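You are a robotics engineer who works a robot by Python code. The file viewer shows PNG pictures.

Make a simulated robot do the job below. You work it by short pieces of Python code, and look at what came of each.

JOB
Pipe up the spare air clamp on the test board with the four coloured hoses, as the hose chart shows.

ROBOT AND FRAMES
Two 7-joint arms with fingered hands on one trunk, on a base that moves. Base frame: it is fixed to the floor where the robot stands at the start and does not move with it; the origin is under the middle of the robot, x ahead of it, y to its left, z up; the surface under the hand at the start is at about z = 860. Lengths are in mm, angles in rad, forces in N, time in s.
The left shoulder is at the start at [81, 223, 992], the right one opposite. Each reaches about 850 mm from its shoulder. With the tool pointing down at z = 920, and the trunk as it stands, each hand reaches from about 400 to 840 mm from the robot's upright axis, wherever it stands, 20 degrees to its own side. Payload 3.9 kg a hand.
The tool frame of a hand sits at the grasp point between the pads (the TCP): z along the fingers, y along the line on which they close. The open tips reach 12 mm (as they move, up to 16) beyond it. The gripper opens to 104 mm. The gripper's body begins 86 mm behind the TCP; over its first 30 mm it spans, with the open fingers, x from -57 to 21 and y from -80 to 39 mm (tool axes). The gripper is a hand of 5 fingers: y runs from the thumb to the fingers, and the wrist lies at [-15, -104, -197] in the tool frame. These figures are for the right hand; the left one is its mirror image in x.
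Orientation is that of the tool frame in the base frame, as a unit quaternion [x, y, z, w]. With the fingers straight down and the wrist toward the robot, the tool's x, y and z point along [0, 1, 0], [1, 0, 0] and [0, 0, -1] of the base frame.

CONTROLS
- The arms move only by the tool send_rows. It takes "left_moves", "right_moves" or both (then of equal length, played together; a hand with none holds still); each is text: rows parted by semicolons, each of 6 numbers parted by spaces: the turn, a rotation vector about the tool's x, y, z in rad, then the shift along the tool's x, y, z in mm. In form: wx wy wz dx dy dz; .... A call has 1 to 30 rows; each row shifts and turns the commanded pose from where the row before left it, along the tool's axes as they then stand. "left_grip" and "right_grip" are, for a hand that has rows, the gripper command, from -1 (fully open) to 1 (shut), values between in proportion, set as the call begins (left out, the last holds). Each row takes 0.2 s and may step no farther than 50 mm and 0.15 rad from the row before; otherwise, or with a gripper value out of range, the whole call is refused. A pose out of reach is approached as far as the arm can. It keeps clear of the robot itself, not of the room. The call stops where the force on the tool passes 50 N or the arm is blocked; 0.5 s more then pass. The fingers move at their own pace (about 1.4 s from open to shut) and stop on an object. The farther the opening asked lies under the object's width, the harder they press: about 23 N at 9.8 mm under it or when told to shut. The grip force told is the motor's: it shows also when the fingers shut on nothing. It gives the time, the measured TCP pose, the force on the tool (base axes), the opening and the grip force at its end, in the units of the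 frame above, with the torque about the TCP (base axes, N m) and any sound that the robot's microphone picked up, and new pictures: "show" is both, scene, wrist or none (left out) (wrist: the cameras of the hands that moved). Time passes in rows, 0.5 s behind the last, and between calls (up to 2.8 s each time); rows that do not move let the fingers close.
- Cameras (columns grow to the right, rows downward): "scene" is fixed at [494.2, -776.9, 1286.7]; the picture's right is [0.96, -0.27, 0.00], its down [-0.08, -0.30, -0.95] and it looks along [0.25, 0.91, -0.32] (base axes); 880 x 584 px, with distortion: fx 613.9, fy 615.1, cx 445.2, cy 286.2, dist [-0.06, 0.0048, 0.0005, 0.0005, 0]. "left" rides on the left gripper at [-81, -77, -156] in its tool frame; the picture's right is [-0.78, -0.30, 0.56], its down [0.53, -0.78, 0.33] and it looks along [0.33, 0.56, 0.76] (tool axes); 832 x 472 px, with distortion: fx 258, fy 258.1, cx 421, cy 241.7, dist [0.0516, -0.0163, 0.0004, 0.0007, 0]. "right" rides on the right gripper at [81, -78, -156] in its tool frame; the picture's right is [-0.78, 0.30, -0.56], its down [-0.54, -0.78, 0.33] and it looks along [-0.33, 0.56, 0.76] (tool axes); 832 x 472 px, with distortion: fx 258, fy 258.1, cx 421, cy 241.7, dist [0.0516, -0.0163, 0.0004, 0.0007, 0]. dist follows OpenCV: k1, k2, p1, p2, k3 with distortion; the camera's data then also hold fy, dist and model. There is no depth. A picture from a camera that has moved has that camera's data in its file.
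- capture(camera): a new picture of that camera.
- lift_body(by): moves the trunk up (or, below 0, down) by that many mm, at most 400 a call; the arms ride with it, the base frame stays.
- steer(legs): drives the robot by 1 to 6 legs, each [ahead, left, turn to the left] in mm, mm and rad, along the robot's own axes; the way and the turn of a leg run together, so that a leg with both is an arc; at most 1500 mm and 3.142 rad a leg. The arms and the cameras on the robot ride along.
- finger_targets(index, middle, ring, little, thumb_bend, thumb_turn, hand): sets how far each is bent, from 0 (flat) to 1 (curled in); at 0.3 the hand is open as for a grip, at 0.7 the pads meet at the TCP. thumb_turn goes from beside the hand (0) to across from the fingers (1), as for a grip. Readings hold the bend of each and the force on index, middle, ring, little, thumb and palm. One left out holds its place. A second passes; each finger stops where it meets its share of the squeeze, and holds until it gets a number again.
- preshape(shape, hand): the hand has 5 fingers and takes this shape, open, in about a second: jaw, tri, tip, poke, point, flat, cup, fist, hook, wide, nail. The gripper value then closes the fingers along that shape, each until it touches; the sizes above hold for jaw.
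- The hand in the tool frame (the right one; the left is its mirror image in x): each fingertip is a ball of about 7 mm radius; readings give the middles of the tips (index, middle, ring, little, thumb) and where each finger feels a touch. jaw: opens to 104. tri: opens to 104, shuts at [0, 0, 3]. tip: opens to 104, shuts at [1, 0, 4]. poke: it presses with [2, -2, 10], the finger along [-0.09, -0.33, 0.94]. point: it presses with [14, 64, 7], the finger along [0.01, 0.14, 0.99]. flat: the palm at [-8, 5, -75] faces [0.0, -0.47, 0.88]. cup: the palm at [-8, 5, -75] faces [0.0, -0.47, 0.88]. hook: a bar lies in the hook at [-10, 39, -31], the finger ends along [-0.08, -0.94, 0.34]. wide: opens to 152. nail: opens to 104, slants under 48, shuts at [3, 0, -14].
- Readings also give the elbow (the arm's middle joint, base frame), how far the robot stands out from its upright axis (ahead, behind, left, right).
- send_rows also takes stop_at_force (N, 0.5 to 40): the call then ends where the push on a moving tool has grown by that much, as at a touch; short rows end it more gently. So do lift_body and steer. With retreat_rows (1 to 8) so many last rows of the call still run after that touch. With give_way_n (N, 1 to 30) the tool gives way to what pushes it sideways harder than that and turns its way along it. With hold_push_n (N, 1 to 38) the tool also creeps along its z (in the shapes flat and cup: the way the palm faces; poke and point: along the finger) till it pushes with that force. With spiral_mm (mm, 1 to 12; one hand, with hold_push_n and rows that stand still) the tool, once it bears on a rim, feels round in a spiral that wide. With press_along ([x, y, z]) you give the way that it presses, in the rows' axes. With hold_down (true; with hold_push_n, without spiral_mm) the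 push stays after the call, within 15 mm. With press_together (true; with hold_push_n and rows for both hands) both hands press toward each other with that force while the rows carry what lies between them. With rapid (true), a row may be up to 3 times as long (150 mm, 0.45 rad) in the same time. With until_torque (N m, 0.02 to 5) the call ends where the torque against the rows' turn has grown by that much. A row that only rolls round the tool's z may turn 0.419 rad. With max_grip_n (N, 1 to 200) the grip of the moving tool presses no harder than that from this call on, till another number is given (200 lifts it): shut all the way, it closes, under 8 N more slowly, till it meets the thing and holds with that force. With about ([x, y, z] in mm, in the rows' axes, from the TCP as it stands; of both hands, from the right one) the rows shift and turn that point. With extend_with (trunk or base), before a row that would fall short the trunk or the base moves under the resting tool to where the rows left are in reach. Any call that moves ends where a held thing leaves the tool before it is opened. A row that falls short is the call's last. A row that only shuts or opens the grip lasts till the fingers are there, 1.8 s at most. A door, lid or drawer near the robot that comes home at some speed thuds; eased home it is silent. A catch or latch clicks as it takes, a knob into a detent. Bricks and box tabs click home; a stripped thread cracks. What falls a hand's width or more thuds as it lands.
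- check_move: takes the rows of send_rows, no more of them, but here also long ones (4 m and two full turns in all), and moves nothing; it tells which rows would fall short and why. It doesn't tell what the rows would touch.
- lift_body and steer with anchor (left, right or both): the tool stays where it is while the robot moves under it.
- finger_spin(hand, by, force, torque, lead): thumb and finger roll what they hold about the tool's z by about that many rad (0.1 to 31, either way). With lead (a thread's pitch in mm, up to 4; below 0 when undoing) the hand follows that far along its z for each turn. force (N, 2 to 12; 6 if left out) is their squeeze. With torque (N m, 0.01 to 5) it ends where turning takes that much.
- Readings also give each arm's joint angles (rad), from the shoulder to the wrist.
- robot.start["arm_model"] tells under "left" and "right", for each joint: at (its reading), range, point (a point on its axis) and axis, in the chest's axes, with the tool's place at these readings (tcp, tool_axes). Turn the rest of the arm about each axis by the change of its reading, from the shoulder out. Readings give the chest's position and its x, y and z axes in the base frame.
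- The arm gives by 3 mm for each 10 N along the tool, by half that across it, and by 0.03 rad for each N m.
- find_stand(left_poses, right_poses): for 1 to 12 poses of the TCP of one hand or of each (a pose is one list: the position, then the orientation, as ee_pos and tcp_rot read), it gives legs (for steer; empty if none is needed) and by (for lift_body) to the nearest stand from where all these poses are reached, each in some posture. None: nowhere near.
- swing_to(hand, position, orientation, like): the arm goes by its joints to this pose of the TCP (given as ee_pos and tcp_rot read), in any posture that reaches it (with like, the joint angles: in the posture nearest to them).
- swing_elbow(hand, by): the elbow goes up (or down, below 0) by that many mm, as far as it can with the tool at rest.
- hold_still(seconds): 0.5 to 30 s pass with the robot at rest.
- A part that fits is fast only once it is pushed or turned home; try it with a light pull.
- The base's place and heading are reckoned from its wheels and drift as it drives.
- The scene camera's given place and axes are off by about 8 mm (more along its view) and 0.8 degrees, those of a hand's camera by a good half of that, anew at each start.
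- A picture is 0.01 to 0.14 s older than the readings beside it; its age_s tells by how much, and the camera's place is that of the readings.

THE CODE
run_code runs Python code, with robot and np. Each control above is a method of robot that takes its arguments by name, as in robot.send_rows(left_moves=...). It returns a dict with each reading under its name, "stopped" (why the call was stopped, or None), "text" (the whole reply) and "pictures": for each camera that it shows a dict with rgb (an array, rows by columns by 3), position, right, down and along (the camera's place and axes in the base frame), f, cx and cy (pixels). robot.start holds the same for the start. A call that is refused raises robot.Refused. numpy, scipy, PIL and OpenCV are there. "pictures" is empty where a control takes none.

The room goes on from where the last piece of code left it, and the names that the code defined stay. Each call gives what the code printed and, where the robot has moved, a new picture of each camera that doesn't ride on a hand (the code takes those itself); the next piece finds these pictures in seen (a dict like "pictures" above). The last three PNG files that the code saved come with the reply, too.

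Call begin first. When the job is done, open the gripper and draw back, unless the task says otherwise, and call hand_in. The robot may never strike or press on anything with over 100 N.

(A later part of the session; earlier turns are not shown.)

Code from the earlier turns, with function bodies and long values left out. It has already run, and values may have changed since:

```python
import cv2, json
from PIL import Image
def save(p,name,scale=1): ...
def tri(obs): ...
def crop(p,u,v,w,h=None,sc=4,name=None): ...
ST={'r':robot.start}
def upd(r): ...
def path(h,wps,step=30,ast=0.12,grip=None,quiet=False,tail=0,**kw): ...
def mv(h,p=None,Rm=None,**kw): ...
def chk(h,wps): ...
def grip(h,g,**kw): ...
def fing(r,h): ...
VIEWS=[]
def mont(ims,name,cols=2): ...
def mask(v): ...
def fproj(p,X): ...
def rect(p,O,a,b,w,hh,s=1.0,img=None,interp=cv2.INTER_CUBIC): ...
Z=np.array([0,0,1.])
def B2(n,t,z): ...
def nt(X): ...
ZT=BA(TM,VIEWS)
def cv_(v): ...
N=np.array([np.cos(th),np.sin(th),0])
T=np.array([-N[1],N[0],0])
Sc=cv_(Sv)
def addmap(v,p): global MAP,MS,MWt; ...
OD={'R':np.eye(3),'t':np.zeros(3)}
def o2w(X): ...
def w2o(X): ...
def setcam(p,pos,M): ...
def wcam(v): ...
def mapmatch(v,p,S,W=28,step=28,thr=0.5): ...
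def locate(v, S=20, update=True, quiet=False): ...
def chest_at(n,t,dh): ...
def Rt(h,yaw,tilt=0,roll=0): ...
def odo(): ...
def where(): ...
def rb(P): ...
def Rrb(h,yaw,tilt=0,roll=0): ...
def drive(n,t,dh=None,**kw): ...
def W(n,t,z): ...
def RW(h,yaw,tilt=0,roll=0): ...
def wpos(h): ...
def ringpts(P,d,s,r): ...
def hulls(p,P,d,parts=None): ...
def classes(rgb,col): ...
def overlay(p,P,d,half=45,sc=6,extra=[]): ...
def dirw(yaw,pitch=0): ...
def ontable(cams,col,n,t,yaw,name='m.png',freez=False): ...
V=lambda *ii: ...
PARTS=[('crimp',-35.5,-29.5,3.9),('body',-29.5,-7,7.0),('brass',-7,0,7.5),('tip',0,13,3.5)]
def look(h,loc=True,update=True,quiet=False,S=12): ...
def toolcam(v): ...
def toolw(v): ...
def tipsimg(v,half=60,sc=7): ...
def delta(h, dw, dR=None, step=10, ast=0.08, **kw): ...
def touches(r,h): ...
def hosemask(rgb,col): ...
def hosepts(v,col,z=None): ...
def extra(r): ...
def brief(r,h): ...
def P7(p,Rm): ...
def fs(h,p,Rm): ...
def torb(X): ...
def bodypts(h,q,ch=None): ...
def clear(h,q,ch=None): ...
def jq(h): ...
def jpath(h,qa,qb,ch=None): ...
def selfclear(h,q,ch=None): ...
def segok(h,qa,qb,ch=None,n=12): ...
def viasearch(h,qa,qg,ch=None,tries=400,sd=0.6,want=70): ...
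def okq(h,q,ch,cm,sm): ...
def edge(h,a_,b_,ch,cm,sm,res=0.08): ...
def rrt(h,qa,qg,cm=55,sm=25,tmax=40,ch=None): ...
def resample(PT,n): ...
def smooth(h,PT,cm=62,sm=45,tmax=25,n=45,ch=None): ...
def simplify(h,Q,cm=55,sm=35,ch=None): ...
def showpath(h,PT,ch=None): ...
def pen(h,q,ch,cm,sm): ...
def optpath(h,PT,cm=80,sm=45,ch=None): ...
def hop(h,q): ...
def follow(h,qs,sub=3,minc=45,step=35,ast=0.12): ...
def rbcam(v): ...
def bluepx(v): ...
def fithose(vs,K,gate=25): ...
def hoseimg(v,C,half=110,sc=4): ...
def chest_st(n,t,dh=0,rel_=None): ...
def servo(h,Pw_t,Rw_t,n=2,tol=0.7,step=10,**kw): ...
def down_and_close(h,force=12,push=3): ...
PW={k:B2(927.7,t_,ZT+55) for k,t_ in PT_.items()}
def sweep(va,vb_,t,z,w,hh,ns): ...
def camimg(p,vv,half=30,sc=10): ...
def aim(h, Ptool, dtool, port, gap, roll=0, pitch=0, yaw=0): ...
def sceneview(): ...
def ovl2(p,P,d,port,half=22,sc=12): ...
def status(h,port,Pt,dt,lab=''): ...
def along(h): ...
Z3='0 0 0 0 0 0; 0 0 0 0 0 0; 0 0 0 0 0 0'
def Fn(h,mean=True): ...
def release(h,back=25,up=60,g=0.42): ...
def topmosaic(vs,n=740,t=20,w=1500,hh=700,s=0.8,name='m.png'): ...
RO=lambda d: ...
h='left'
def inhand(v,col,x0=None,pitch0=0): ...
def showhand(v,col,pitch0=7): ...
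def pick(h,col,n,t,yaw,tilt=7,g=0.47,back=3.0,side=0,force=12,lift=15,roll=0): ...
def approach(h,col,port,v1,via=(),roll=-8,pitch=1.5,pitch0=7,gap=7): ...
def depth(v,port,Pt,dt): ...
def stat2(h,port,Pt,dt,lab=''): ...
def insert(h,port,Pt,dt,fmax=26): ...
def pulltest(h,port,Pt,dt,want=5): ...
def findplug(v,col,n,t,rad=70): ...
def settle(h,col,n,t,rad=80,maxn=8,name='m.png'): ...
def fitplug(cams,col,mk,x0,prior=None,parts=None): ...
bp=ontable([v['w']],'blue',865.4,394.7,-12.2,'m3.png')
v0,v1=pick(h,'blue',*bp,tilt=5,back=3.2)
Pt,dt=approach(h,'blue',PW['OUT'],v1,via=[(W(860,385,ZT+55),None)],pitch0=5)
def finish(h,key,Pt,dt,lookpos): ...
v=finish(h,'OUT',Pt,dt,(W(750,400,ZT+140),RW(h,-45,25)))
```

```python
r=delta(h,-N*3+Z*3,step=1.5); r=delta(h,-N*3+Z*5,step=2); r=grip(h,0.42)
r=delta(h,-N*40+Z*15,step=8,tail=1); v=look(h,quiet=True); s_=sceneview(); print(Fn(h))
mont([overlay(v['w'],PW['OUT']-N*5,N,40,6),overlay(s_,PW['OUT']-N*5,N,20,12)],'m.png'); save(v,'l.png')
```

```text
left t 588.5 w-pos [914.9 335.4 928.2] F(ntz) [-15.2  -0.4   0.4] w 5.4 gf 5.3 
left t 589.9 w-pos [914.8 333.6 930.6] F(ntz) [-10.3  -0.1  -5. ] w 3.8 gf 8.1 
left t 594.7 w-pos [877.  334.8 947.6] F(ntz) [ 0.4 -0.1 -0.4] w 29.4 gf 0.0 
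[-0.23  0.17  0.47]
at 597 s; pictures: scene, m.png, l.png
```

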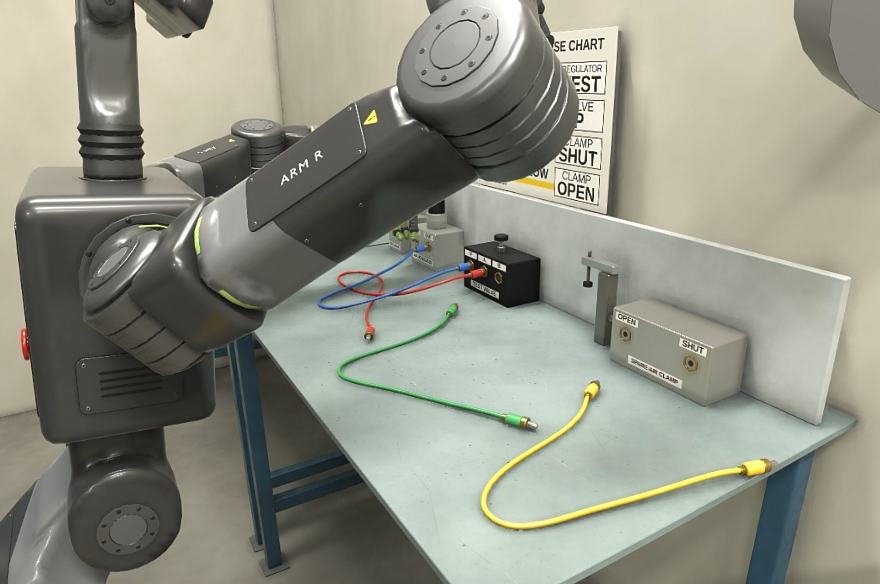

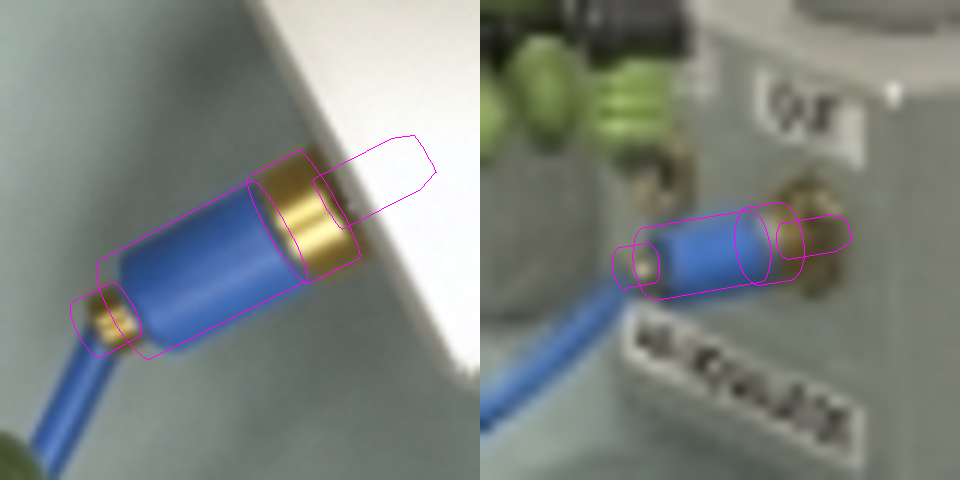

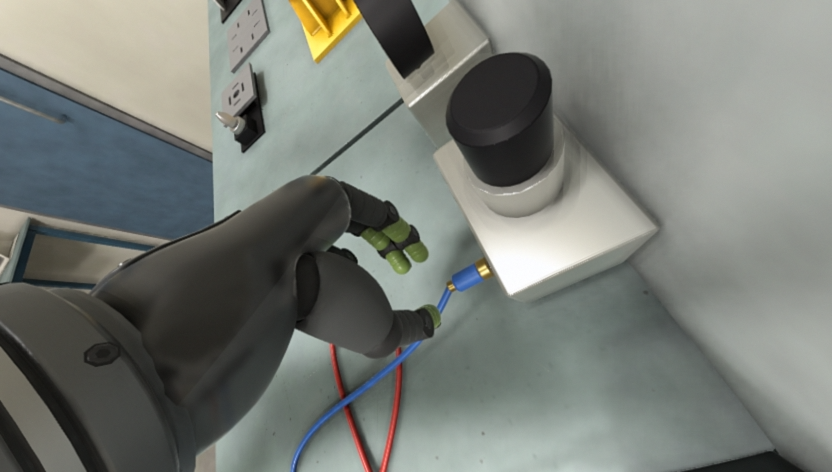

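```python
addmap(v,v['w'])
def regrasp(h,port,out,tilt=6,zt=2.0,ahead=19,roll=-6,drop=0.6):
    sg=1 if h=='right' else -1; a=np.radians(tilt); d=np.array([sg*np.cos(a),0,np.sin(a)]); P=np.array([0,-0.3,zt])+d*ahead
    Pg,Rg_=aim(h,P,d,port-Z*drop,out-13,-roll*sg,0)
    r=grip(h,0.45); r=mv(h,w2o(Pg-N*3+Z*22),OD['R'].T@Rg_,step=8,ast=0.05,stop_at_force=6)
    servo(h,Pg+Z*12,Rg_,n=1,step=6); v=servo(h,Pg,Rg_,step=3,tol=0.6,stop_at_force=5); print(Fn(h))
    r=grip(h,1.0,max_grip_n=14); fing(r,h); touches(r,h); print(Fn(h)); return P,d,v
Pt,dt,v0=regrasp(h,PW['OUT'],3.3)
v=stat2(h,PW['OUT'],Pt,dt); s_=sceneview()
mont([crop(v0,425,280,80,80,5),crop(v,425,280,80,80,5),crop(s_,*fproj(Sc,PW['OUT']-N*15),40,40,10)],'m.png',3)
```

```text
left t 601.1 w-pos [902.8 331.6 941.6] F(ntz) [-0.6  0.3 -0.2] w 27.9 gf 0.0 
locate: too few 2
locate: too few 4
servo err ntz [-0.1 -0.2  0. ]
locate: too few 3
locate: too few 2
servo err ntz [ 0.9  0.6 -0.7]
[-0.18 -0.03 -0.01]
  tips [[-8.1, 10.9, 5.1], [8.7, 12.4, 4.1], [24.6, -7.2, -61.1], [35.6, -7.7, -65.5], [-0.3, -13.1, 3.2]] bend [0.65, 0.67, 0.99, 1.0, 0.67, 1.0] ff [8.8, 5.8, 0.1, 0.1, 12.7, 0.0] w 7.1
   left_touch [[-10.2, 7.0, 5.3], [9.5, 7.0, 4.0], None, None, [-0.2, -8.1, 5.1]]
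[-0.18  0.87 -0.03]
 tip-port [ 8.4  0.  -0.2] F [-1.2  1.7  0.8] T [0.01, 0.02, 0.05] ff [9.3, 6.2, 12.9, 0.0] camn 968
at 614 s; pictures: scene, m.png
```

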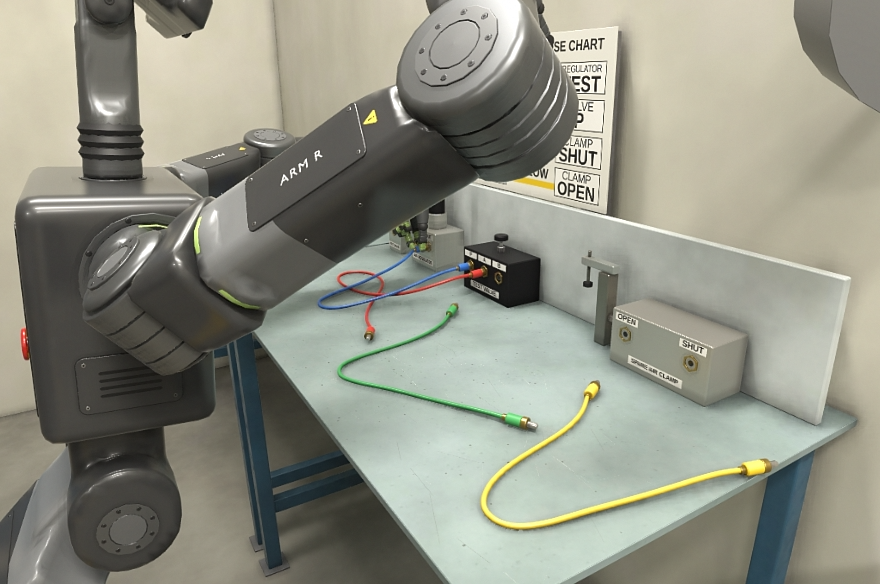

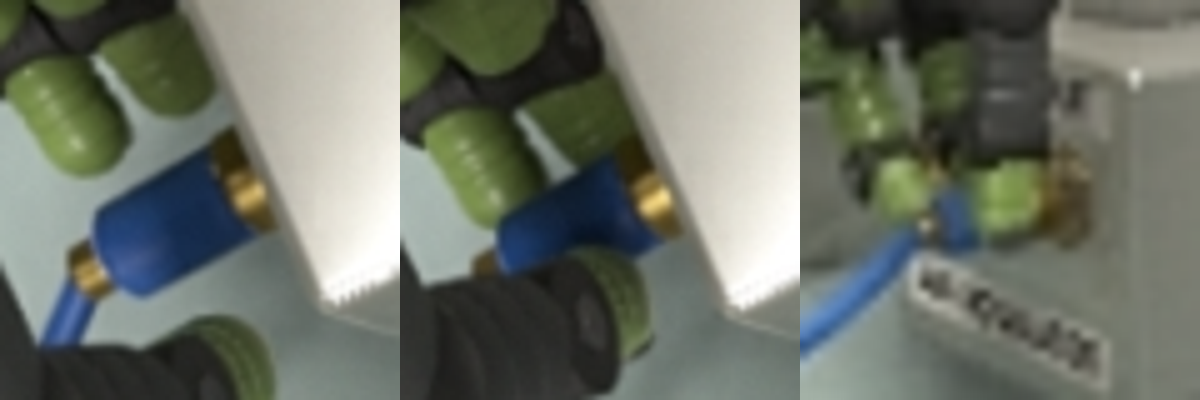

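```python
def tabmask(v):
    hsv=cv2.cvtColor(cv2.GaussianBlur(v['rgb'],(0,0),1.5),cv2.COLOR_RGB2HSV)
    m=(hsv[...,0]>50)&(hsv[...,0]<100)&(hsv[...,1]<60)&(hsv[...,1]>9)&(hsv[...,2]>62)
    m=cv2.morphologyEx(m.astype(np.uint8)*255,cv2.MORPH_CLOSE,np.ones((5,5),np.uint8)); m=cv2.erode(m,np.ones((9,9),np.uint8))
    return m&mask(v)
r=grip(h,0.47); r=delta(h,N*1.5-Z*2.2,step=1.5,tail=1); v0=look(h)
r=grip(h,1.0,max_grip_n=14); fing(r,h); touches(r,h); v=stat2(h,PW['OUT'],Pt,dt); touches(ST['r'],h); s_=sceneview()
mont([crop(v0,425,280,80,80,5),crop(v,425,280,80,80,5),crop(s_,*fproj(Sc,PW['OUT']-N*15),40,40,10)],'m.png',3)
```

```text
left t 618.6 w-pos [904.  329.8 916.2] F(ntz) [ 0.1  1.  -0.5] w 27.7 gf 0.1 
locate n 7 shift [ 0.89 -0.11] yaw deg 0.16 noise [ 0.   -0.    0.49  0.09  0.14  0.01] res px 0.22
  tips [[-8.8, 11.4, 4.5], [8.1, 11.0, 4.5], [24.8, -8.0, -60.0], [35.1, -8.4, -65.7], [-1.2, -13.2, 2.6]] bend [0.67, 0.68, 0.98, 0.99, 0.65, 1.0] ff [7.8, 5.9, 0.0, 0.0, 12.1, 0.0] w 10.2
   left_touch [[-9.9, 6.9, 2.3], [8.3, 5.3, 2.2], None, None, [0.0, -9.8, 2.3]]
 tip-port [ 9.8 -0.1 -2.9] F [-1.5  1.  -0. ] T [-0.02, 0.02, 0.06] ff [8.3, 6.3, 13.0, 0.0] camn 969 
   left_touch [[-9.7, 6.7, 3.0], [8.2, 6.5, 1.9], None, None, [-0.3, -8.9, 1.7]]
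at 624 s; pictures: scene, m.png
```

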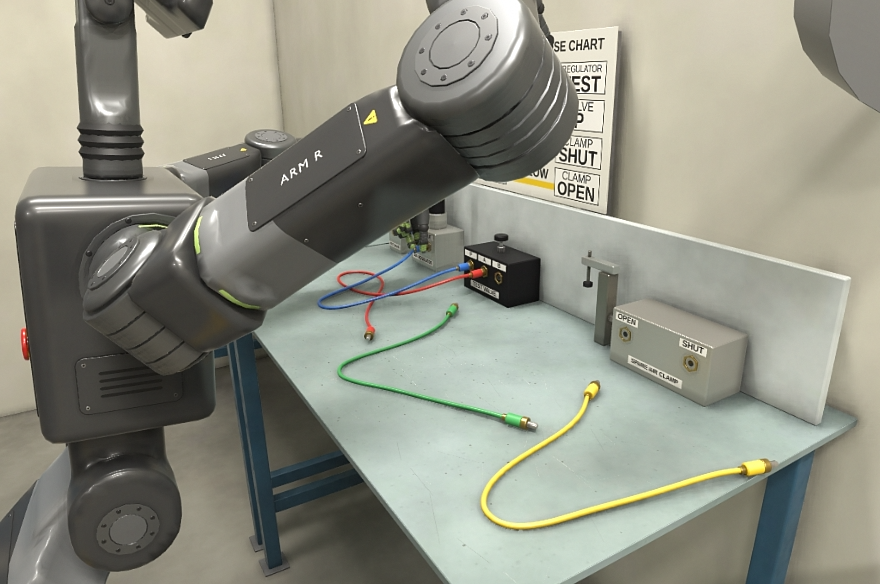

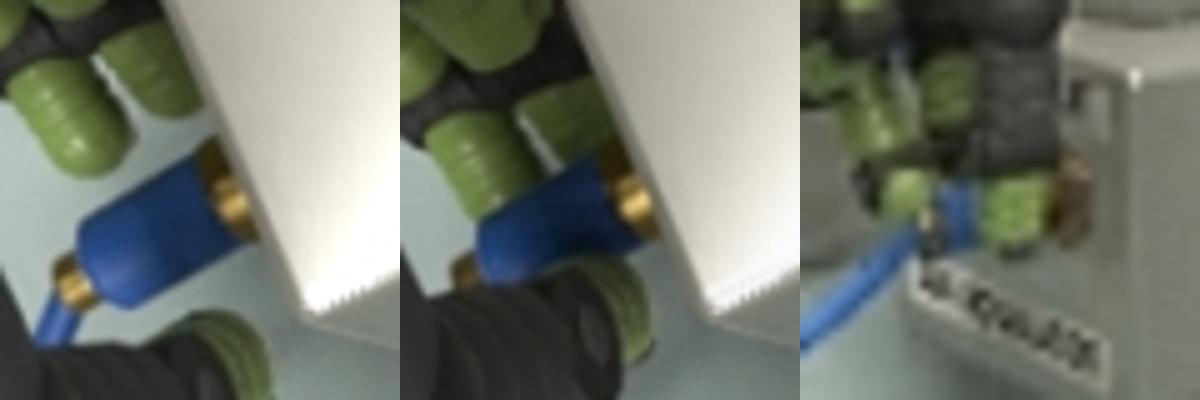

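```python
def pushhome(h,port,Pt,dt):
    d0=None
    for i,L_ in enumerate((10,3,2.5)):
        r=delta(h,N*L_,step=1.5,stop_at_force=22 if i==0 else 8,max_grip_n=23,quiet=True); snap='snap' in r['text']; print(extra(r)); v=stat2(h,port,Pt,dt,'push'); touches(ST['r'],h); snap|='snap' in ST['r']['text']
        ff=ST['r'][h+'_finger forces']
        if snap or Fn(h)[0]<-23 or ff[4]<14 or ff[1]<4: break
    print('SNAP' if snap else 'no snap'); return snap,v
def after(h,key,Pt,dt,lookpos):
    port=PW[key]
    if pulltest(h,port,Pt,dt):
        release(h); r=mv(h,*lookpos,step=25,tail=1); v=look(h); s_=sceneview()
        mont([overlay(v['w'],port,N,36,6),overlay(s_,port,N,18,12)],'m.png'); save(v,'l.png'); return v
ok,v=pushhome(h,PW['OUT'],Pt,dt)
if ok: v=after(h,'OUT',Pt,dt,(W(750,400,ZT+140),RW(h,-45,25))); addmap(v,v['w'])
else: mont([crop(v,425,280,80,80,6),crop(sceneview(),*fproj(Sc,PW['OUT']-N*10),44,44,11)],'m.png')
```

```text
[]
push tip-port [15.9  1.8 -3.7] F [-14.1   1.6   0. ] T [-0.04, 0.03, 0.06] ff [14.2, 10.4, 21.6, 0.0] camn 977 
   left_touch [[-10.1, 5.5, 2.9], [11.2, 6.6, 1.4], None, None, [2.9, -8.3, 2.4]]
[]
push tip-port [18.9  0.9 -3.8] F [-12.   -0.3  -0.5] T [0.0, 0.02, -0.03] ff [12.0, 9.0, 20.3, 0.0] camn 979 
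   left_touch [[-6.3, 5.6, 3.0], [9.1, 4.7, 2.6], None, None, [-0.4, -9.2, 1.4]]
['heard: snap']
push tip-port [18.7  1.9 -4. ] F [-17.9  -0.6  -0.2] T [0.03, -0.09, 0.33] ff [32.0, 9.3, 22.4, 0.0] camn 980 
   left_touch [[-10.2, 7.8, 2.5], [11.7, 5.0, 2.2], None, None, [1.7, -9.3, 2.0]]
SNAP
pull tip-port [17.4  1.5 -5. ] F [-8.5  1.2 -0.4] T [-0.04, -0.09, 0.28] ff [24.6, 9.0, 22.0, 0.1] camn 978 
pull tip-port [17.1  0.7 -2.7] F [ 1.7  2.1 -0.1] T [-0.03, -0.06, 0.17] ff [17.3, 9.4, 21.1, 0.1] camn 976 
pull tip-port [17.2 -0.7 -3.5] F [ 8.6  1.6 -0.1] T [0.0, 0.01, 0.01] ff [12.1, 10.4, 21.0, 0.1] camn 976 
left t 645.5 w-pos [913.5 330.  916.7] F(ntz) [-0.7  0.6 -0.5] w 30.0 gf 0.0 
left t 649.4 w-pos [861.9 330.  975.3] F(ntz) [-0.6  0.8 -1.1] w 30.0 gf 0.0 
left t 651.7 w-pos [ 750.4  401.1 1005.7] F(ntz) [-0.5  0.4 -0.2] w 30.0 gf 0.1 
locate n 36 shift [0.7 0.4] yaw deg 0.28 noise [ 0.    0.    1.09  0.1  -0.07  0.01] res px 0.14
at 654 s; pictures: scene, m.png, l.png
```

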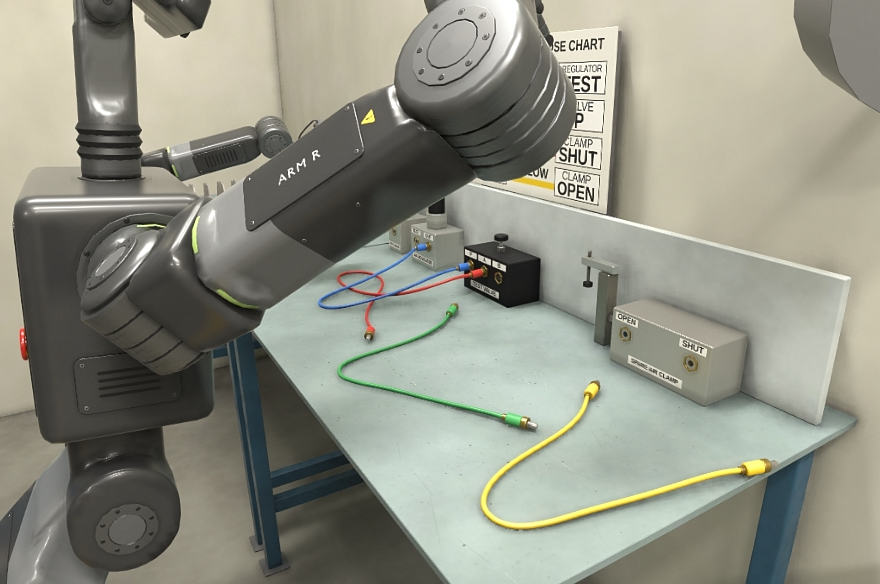

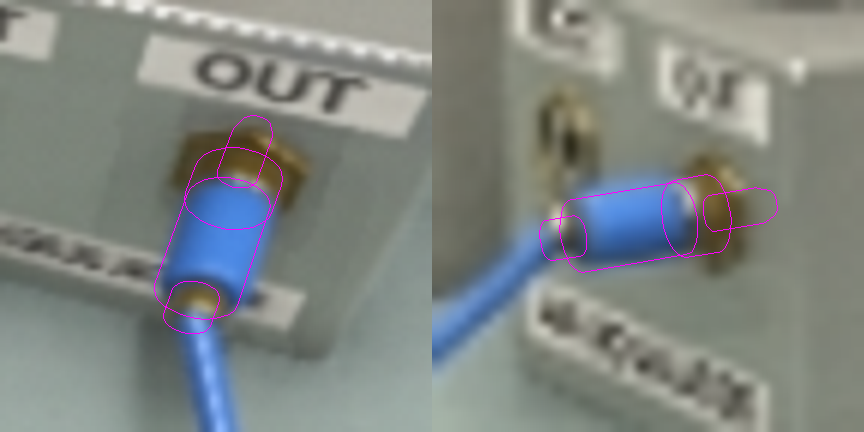

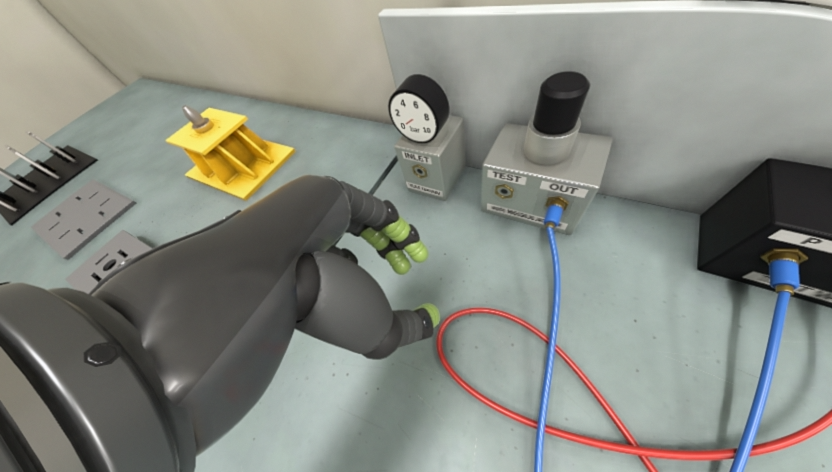

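```python
X,e=tri([(v['w'],413,116),(cv_(VIEWS[9]),269,603-472),(cv_(VIEWS[10]),1240-832,644-472)]); print('dial centre',nt(X),e)
X,e=tri([(v['w'],564,86),(cv_(VIEWS[9]),380,552-472),(cv_(VIEWS[10]),1374-832,676-472)]); print('reg knob top',nt(X),e)
Image.fromarray(rect(v['w'],B2(nt(X)[0]*0+940,470,ZT+100),-T,-Z,500,400,0.5)).save('m2.png')
mv(h,rb((480,250,1080)),Rrb(h,-70,10),step=35)
r=drive(200,-270); v=look(h,S=20); print(where(),clear('right',jq('right')))
r=mv(h,W(680,-295,ZT+95),RW(h,-62,3),grip=0.47,step=25,tail=1); print(jq(h))
v,gp=settle(h,'green',690,-330,50); save(v,'l.png')
```

```text
dial centre [931.63 500.86 999.6 ] [1.9, 0.4, 1.8]
reg knob top [ 971.28  360.21 1022.41] [1.0, 1.2, 0.3]
left t 657.8 w-pos [ 738.   145.4 1077.6] F(ntz) [0.3 0.  0.8] w 30.0 gf 0.1 
drive None now (array([ 202.32, -277.05]), np.float64(0.4727627666502114)) t 660.0
locate n 142 shift [-0.74  1.08] yaw deg -0.10 noise [-0.    0.01 -0.14  0.31 -0.2  -0.  ] res px 0.07
(array([ 201.59, -275.1 ]), np.float64(0.3748478416921549)) (53, 7, 4)
left t 665.6 w-pos [ 682.5 -295.7  957.8] F(ntz) [ 0.7 -0.1 -0.1] w 28.0 gf 0.0 
[ 2.05  0.11 -1.84  1.75  1.32 -1.57  2.12]
settled after 1 [ 687.5 -326.   -62.9]
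green centre n,t [ 688.26 -327.4 ] yaw -62.7
at 670 s; pictures: scene, m2.png, m.png, l.png
```

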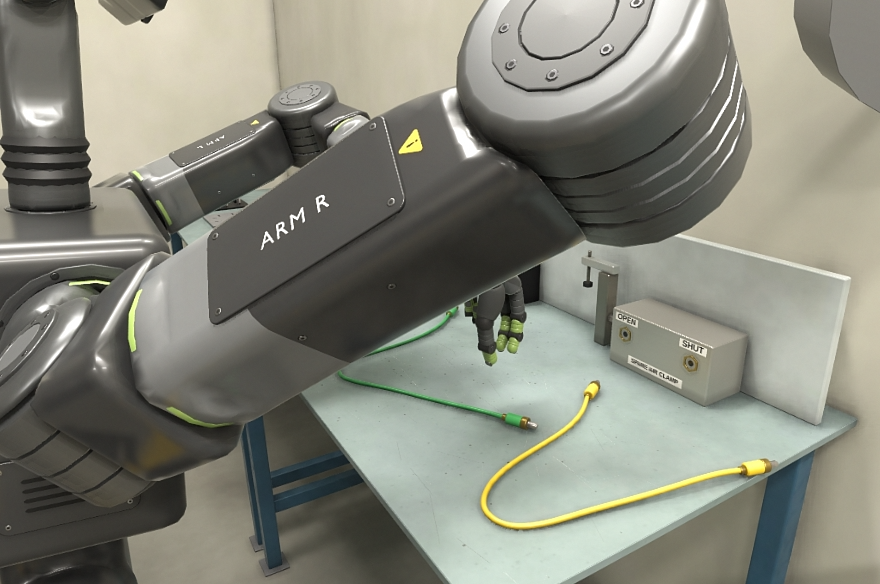

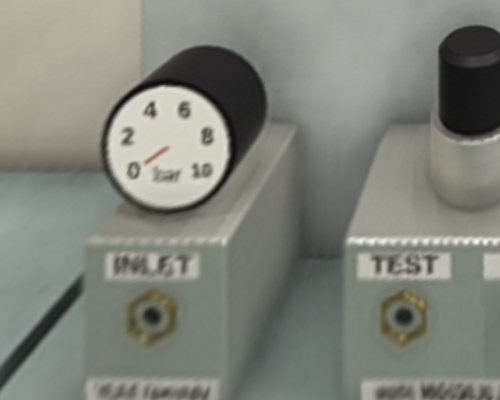

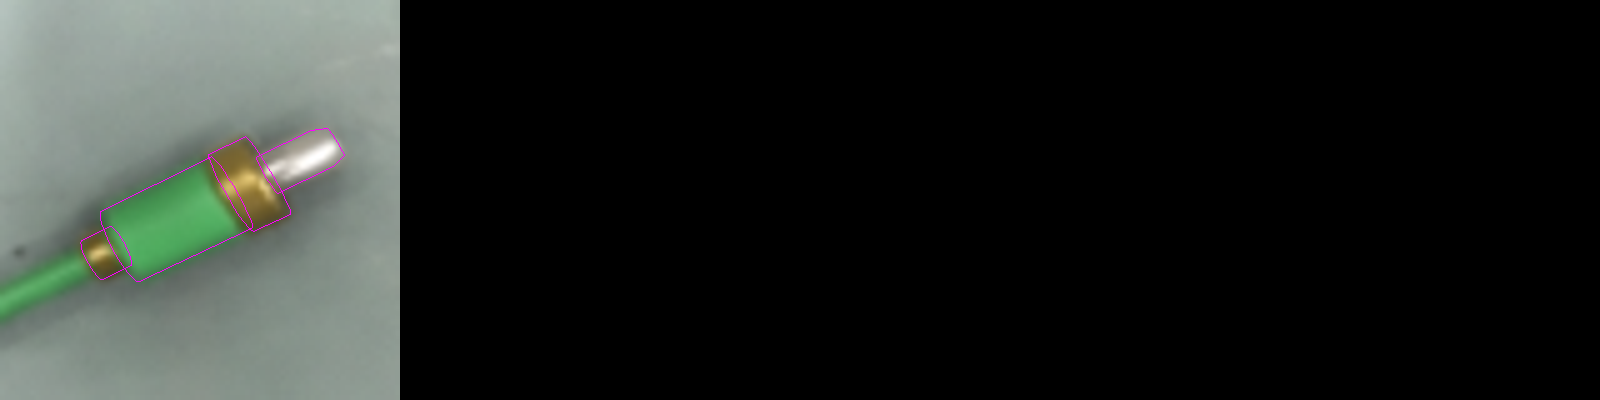

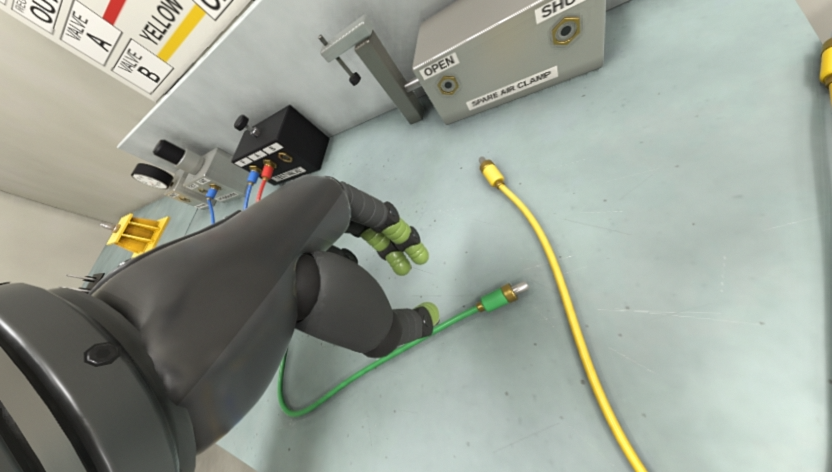

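```python
def pick(h,col,n,t,yaw,tilt=3.5,g=0.47,back=3.0,side=0,force=12,lift=15,roll=0,push=5):
    tgt=B2(n,t,ZT)-dirw(yaw)*back+dirw(yaw+90)*side; Rw=Rt(h,yaw,tilt,roll)
    r=mv(h,w2o(tgt+Z*45),OD['R'].T@Rw,grip=g,step=20,ast=0.08,tail=1)
    if extra(r): return None
    v0=servo(h,tgt+Z*22,Rw)
    r=delta(h,-Z*16,step=1.5,stop_at_force=2.5,quiet=True)
    r=upd(robot.send_rows(**{h+'_moves':Z3},hold_push_n=push)); print('  down ff',r[h+'_finger forces'],wpos(h))
    r=grip(h,1.0,max_grip_n=force,hold_push_n=push); r=upd(robot.send_rows(**{h+'_moves':Z3})); fing(r,h); touches(r,h)
    r=delta(h,Z*lift,step=4,tail=2); fing(r,h); touches(r,h); v1=look(h,quiet=True)
    return v0,v1
v0,v1=pick(h,'green',*gp,tilt=3.5,back=3.2,lift=20)
mont([crop(v0,425,285,80,80,5),showhand(v1,'green',3.5)],'m2.png')
```

```text
left t 673.2 w-pos [ 684.5 -322.8  905.9] F(ntz) [-0.9  0.1  0. ] w 28.0 gf 0.1 
servo err ntz [-0.5  0.4  0.4]
left t 682.2 w-pos [ 688.6 -325.6  872.2] F(ntz) [0.4 0.5 1.8] w 27.6 gf 0.0 ["stopped in row 11 (left hand): the force on the tool changed by as much as was asked; the commanded pose now lies on the row's line, as far along as the tool got"]
  down ff [0.0, 5.5, 0.2, 0.0, 0.0, 0.1] [ 688.69 -325.2   872.  ]
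  tips [[-8.8, 10.7, 4.2], [9.0, 12.2, 2.7], [24.5, -5.9, -65.4], [35.8, -6.1, -70.4], [-0.3, -12.1, 2.5]] bend [0.67, 0.66, 1.0, 1.0, 0.66, 1.0] ff [7.1, 6.3, 0.0, 0.1, 12.0, 0.0] w 11.6
   left_touch [[-9.2, 7.3, 4.9], [10.2, 8.1, 4.8], None, None, [-0.5, -7.7, 2.6]]
left t 688.0 w-pos [ 687.9 -325.2  891.3] F(ntz) [ 0.2 -0.3  0.1] w 11.5 gf 12.0 
  tips [[-8.8, 10.7, 4.2], [9.0, 12.2, 2.7], [25.4, -4.2, -66.7], [37.4, -5.8, -71.6], [-0.3, -12.1, 2.5]] bend [0.67, 0.66, 1.0, 1.0, 0.66, 1.0] ff [6.2, 4.6, 0.1, 0.0, 10.6, 0.0] w 11.5
   left_touch [[-10.9, 7.9, 4.3], [9.8, 8.6, 2.7], None, None, [0.4, -8.6, 3.0]]
  inhand ahead 16.8 y -0.5 z 3.3 yaw -3.6 pitch 4.0 tip [-29.65  -2.39   5.35]
at 689 s; pictures: scene, m2.png
```

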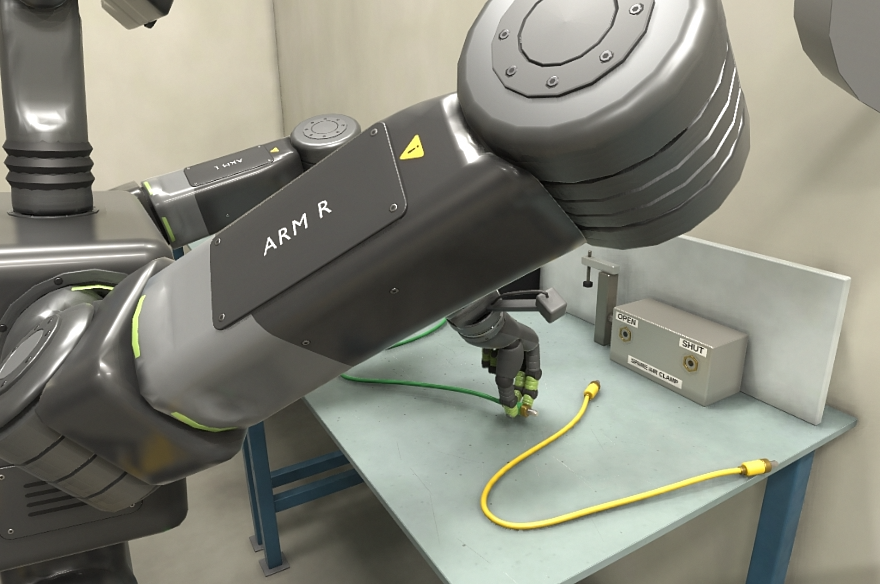

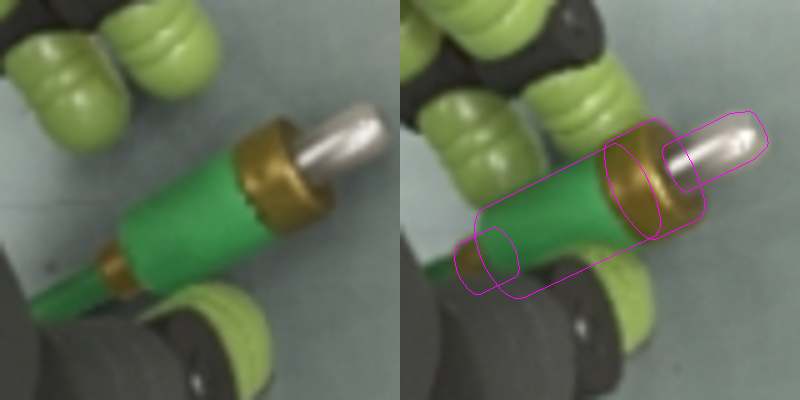

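```python
wps=[(W(715,-250,ZT+120),RW(h,-55,3)),(W(755,-60,ZT+200),RW(h,-35,8)),(W(760,90,ZT+200),RW(h,-20,8))]
chk(h,wps)
r=path(h,wps,step=16,ast=0.06); touches(r,h); s1=sceneview()
if not extra(r):
    r=drive(255,80,stop_at_force=25); print(extra(r)); fing(r,h); touches(r,h)
v=look(h,S=20); print(where(),wpos(h)); xr=look('right',update=False); mont([v,xr],'m.png')
```

```text
every row is in reach
left fingertips at the last pose, as now bent (base frame): [[717.0, 302.0, 1059.0], [699.0, 305.0, 1058.0], [673.0, 290.0, 1124.0], [660.0, 288.0, 1127.0], [706.0, 279.0, 1059.0]]
left t 698.8 w-pos [ 759.6   92.  1062. ] F(ntz) [ 0.2  0.3 -0.1] w 11.0 gf 12.0 
   left_touch [[-8.7, 5.3, 3.3], [9.4, 6.8, 3.4], None, None, [0.4, -6.9, 2.9]]
drive stopped in leg 1: the held thing left the tool; the commanded pose is now the measured one now (array([257.8 ,  84.04]), np.float64(0.7236108432845866)) t 708.7
['heard: thud', 'stopped in leg 1: the held thing left the tool; the commanded pose is now the measured one']
  tips [[-8.1, 4.3, 4.3], [9.0, 4.1, 3.0], [25.0, -7.4, -63.6], [35.9, -7.3, -68.6], [-0.4, -3.9, 2.2]] bend [0.7, 0.71, 1.0, 1.0, 0.7, 1.0] ff [0.0, 0.1, 0.0, 0.0, 0.1, 0.0] w 0.0
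locate n 52 shift [ 4.75 -7.7 ] yaw deg -0.15 noise [ 0.02 -0.04  0.75 -0.06  0.14 -0.01] res px 0.11
(array([259.61,  76.91]), np.float64(0.5701760667221585)) [ 812.23  443.52 1062.5 ]
locate n 204 shift [ 0.24 -0.58] yaw deg -0.02 noise [ 0.47 -1.15  1.04 -0.6  -0.03 -0.22] res px 0.06
at 712 s; pictures: scene, m.png
```

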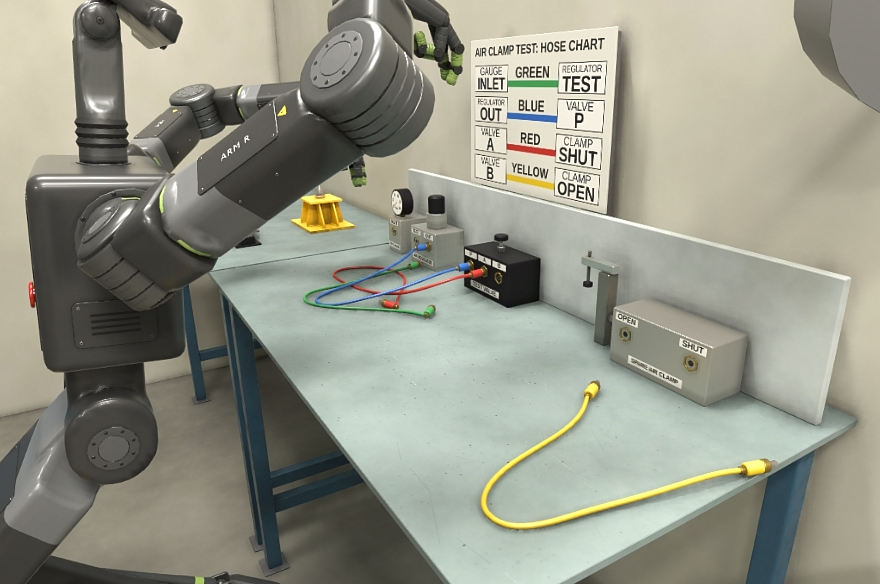

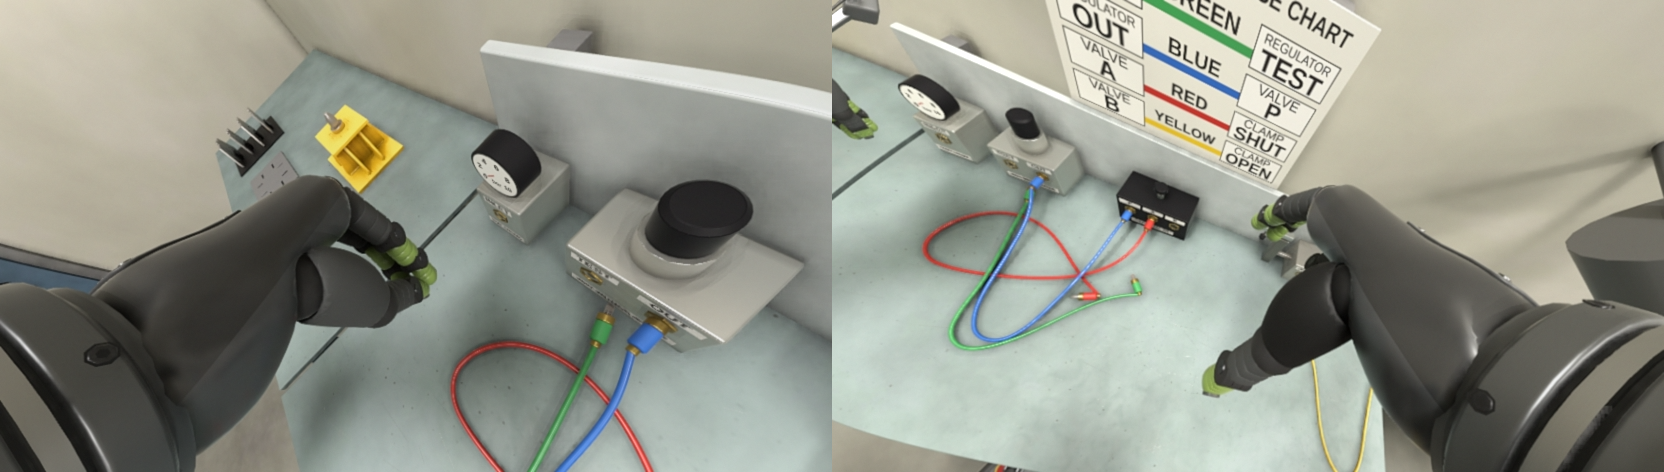

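```python
r=mv(h,W(740,500,ZT+170),RW(h,-80,10),grip=0.47,step=25,tail=1); v=look(h); xr=look('right',update=False)
topmosaic([v,xr],n=740,t=280,w=1300,hh=1000,s=0.5); 
gp=findplug(v,'green',885,350,50); print(gp); gp=ontable([v['w']],'green',*gp,'m2.png')
```

```text
left t 716.6 w-pos [ 740.   499.7 1034.4] F(ntz) [ 0.5 -0.1 -0.9] w 28.2 gf 0.1 
locate n 58 shift [ 0.7  -1.42] yaw deg -0.08 noise [ 0.   -0.01 -0.5  -0.57 -0.46 -0.  ] res px 0.13
locate n 200 shift [-0.04 -0.03] yaw deg -0.01 noise [-0.08 -0.07  0.51 -0.7   0.52 -0.2 ] res px 0.07
(np.float64(904.0923391113984), np.float64(354.67850240666786), np.float64(19.27946427666774))
green centre n,t [903.05 354.3 ] yaw 19.1
at 719 s; pictures: scene, m.png, m2.png
```

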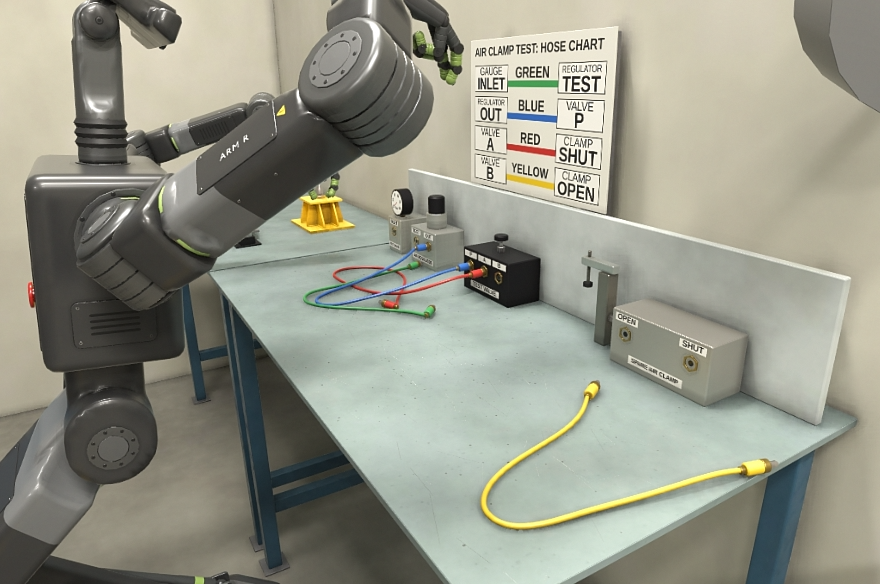

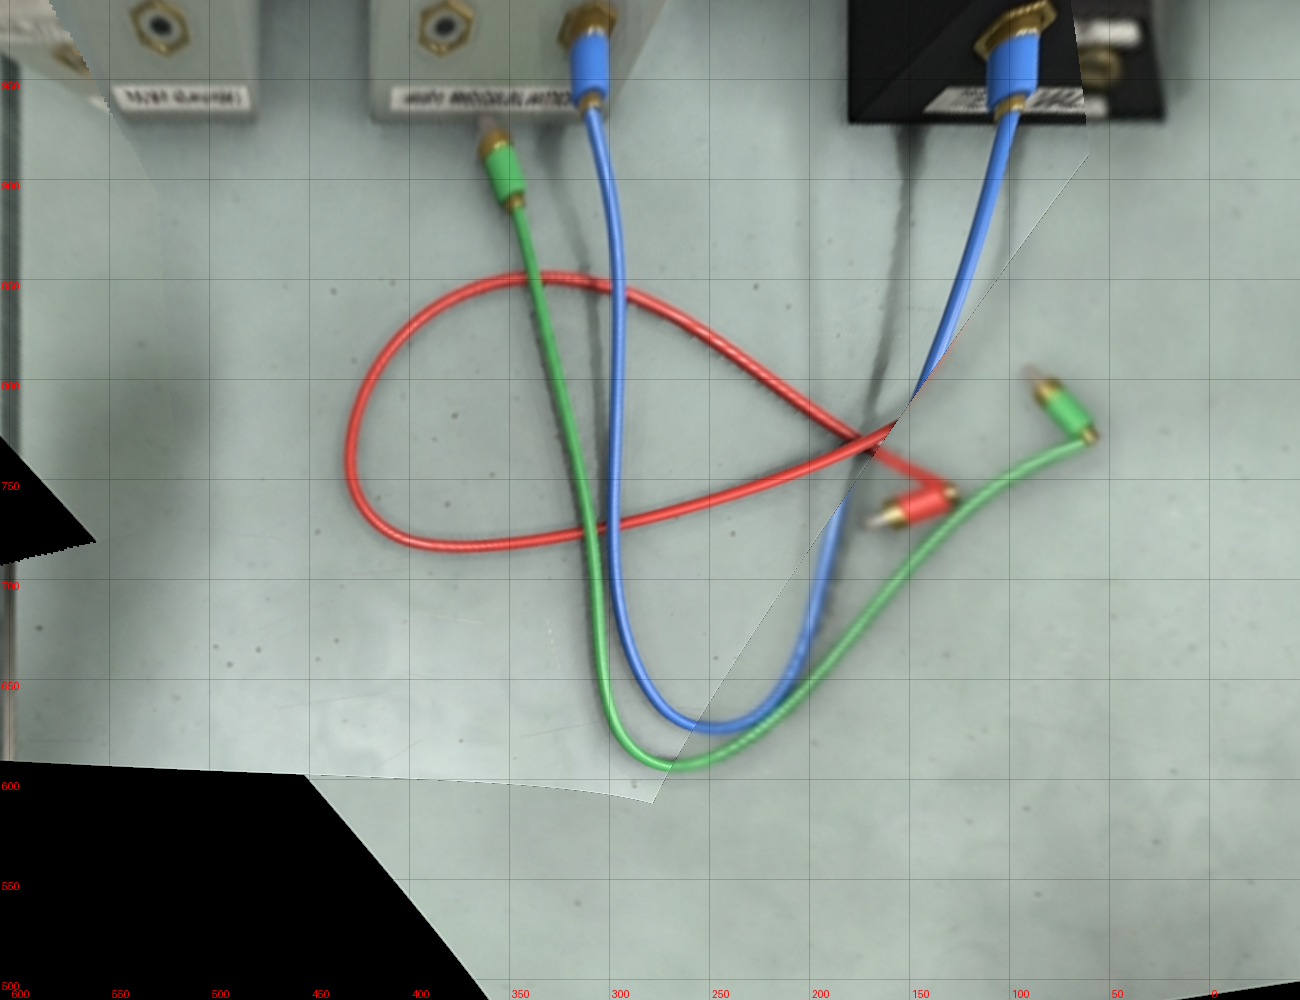

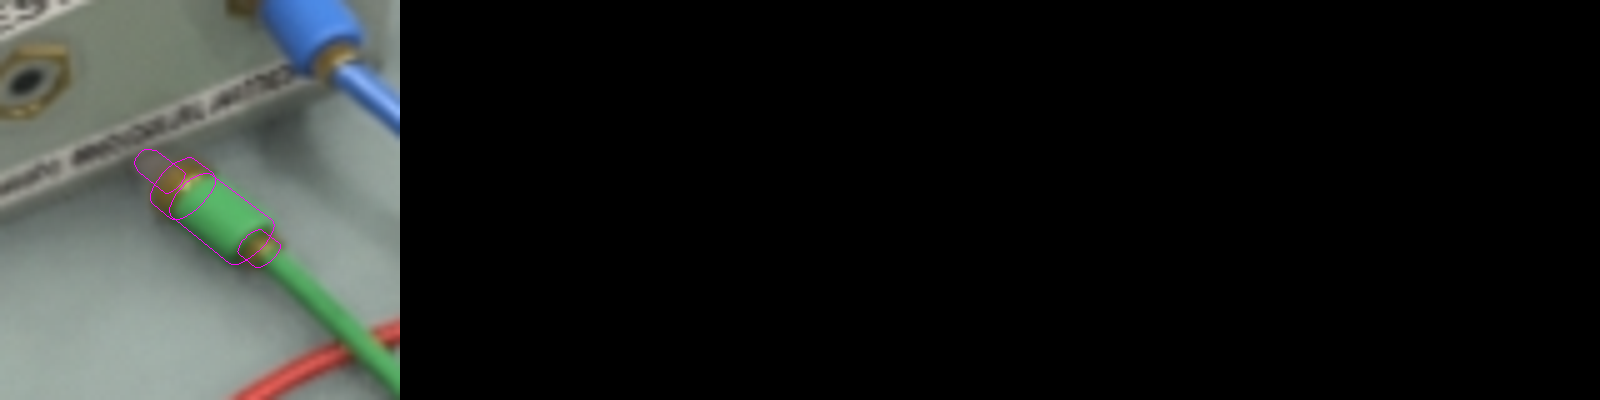

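```python
r=upd(robot.preshape(shape='tip',hand=h)); r=grip(h,0.97,max_grip_n=8)
Rw=Rt(h,-80,0)
r=mv(h,W(820,324,ZT+60),OD['R'].T@Rw,step=20,tail=1); v0=servo(h,B2(820,321,ZT+42),Rw)
r=delta(h,-Z*29-T*1.5,step=3,stop_at_force=4); v1=look(h,quiet=True); print(nt(toolw(v1)[0]))
mont([crop(x,440,260,260,200,3) for x in (v0,v1)],'m.png')
```

```text
left t 731.6 w-pos [818.8 323.6 921.4] F(ntz) [0.1 0.6 0.9] w 0.2 gf 8.1 
servo err ntz [-0.3  0.2  0.3]
left t 741.6 w-pos [819.9 317.4 875. ] F(ntz) [-0.6 -0.3  0.2] w 0.2 gf 7.3 
[820.58 318.97 875.34]
at 743 s; pictures: scene, m.png
```

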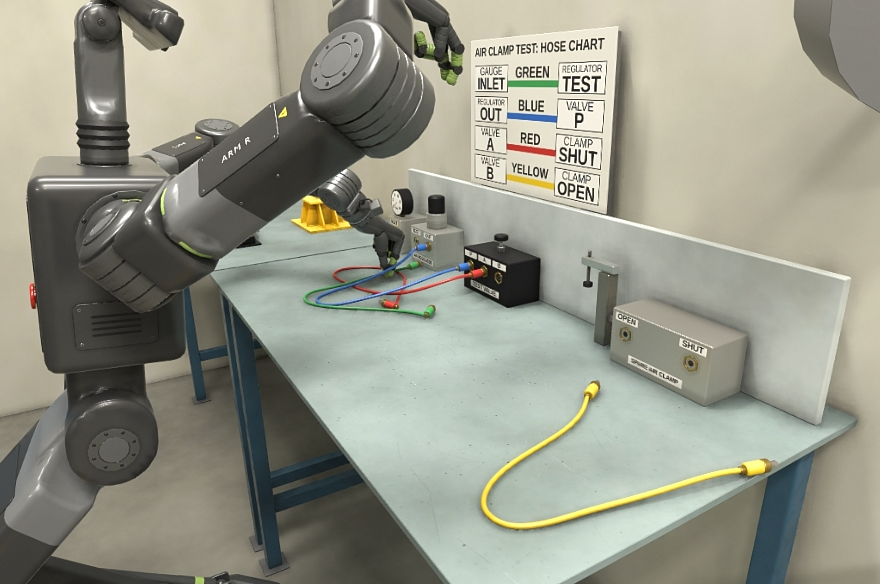

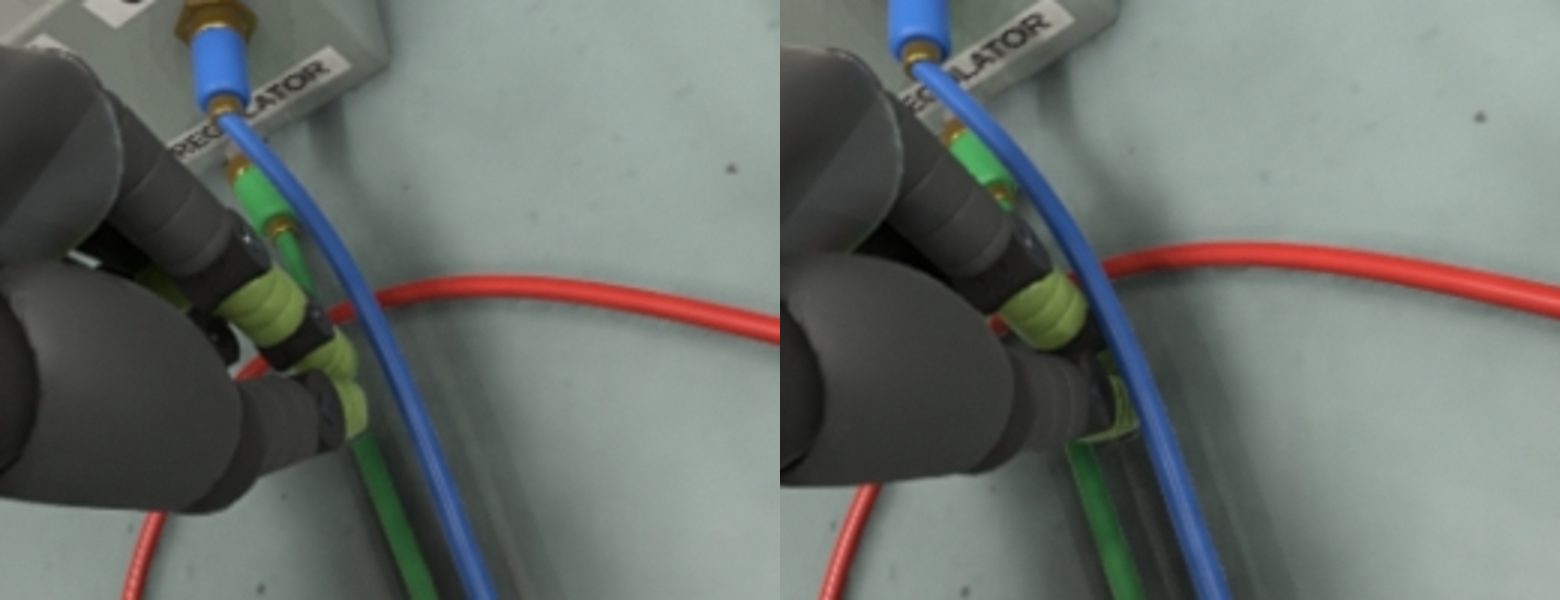

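```python
r=delta(h,-Z*1.2,quiet=True); r=delta(h,-N*32+T*86,step=5,stop_at_force=6); r=delta(h,-T*6,quiet=True); r=delta(h,Z*70,step=15,quiet=True)
r=upd(robot.preshape(shape='tri',hand=h))
r=mv(h,W(770,470,ZT+130),RW(h,-55,15),grip=0.47,step=25,tail=1); v=look(h)
topmosaic([v],n=810,t=400,w=700,hh=600,s=0.45,name='m2.png')
v,gp=settle(h,'green',880,400,80)
```

```text
left t 749.7 w-pos [789.2 406.5 872.6] F(ntz) [ 0.2 -0.8  0.8] w 0.2 gf 8.4 
left t 755.5 w-pos [770.7 470.1 993.7] F(ntz) [ 0.1 -0.3  0.9] w 29.0 gf 0.0 
locate n 33 shift [-0.48  0.55] yaw deg -0.10 noise [-0.    0.   -0.13 -0.19 -0.14 -0.  ] res px 0.11
settled after 1 [845.6 441.5 -45.9]
green centre n,t [845.4  441.64] yaw -45.1
at 762 s; pictures: scene, m2.png, m.png
```

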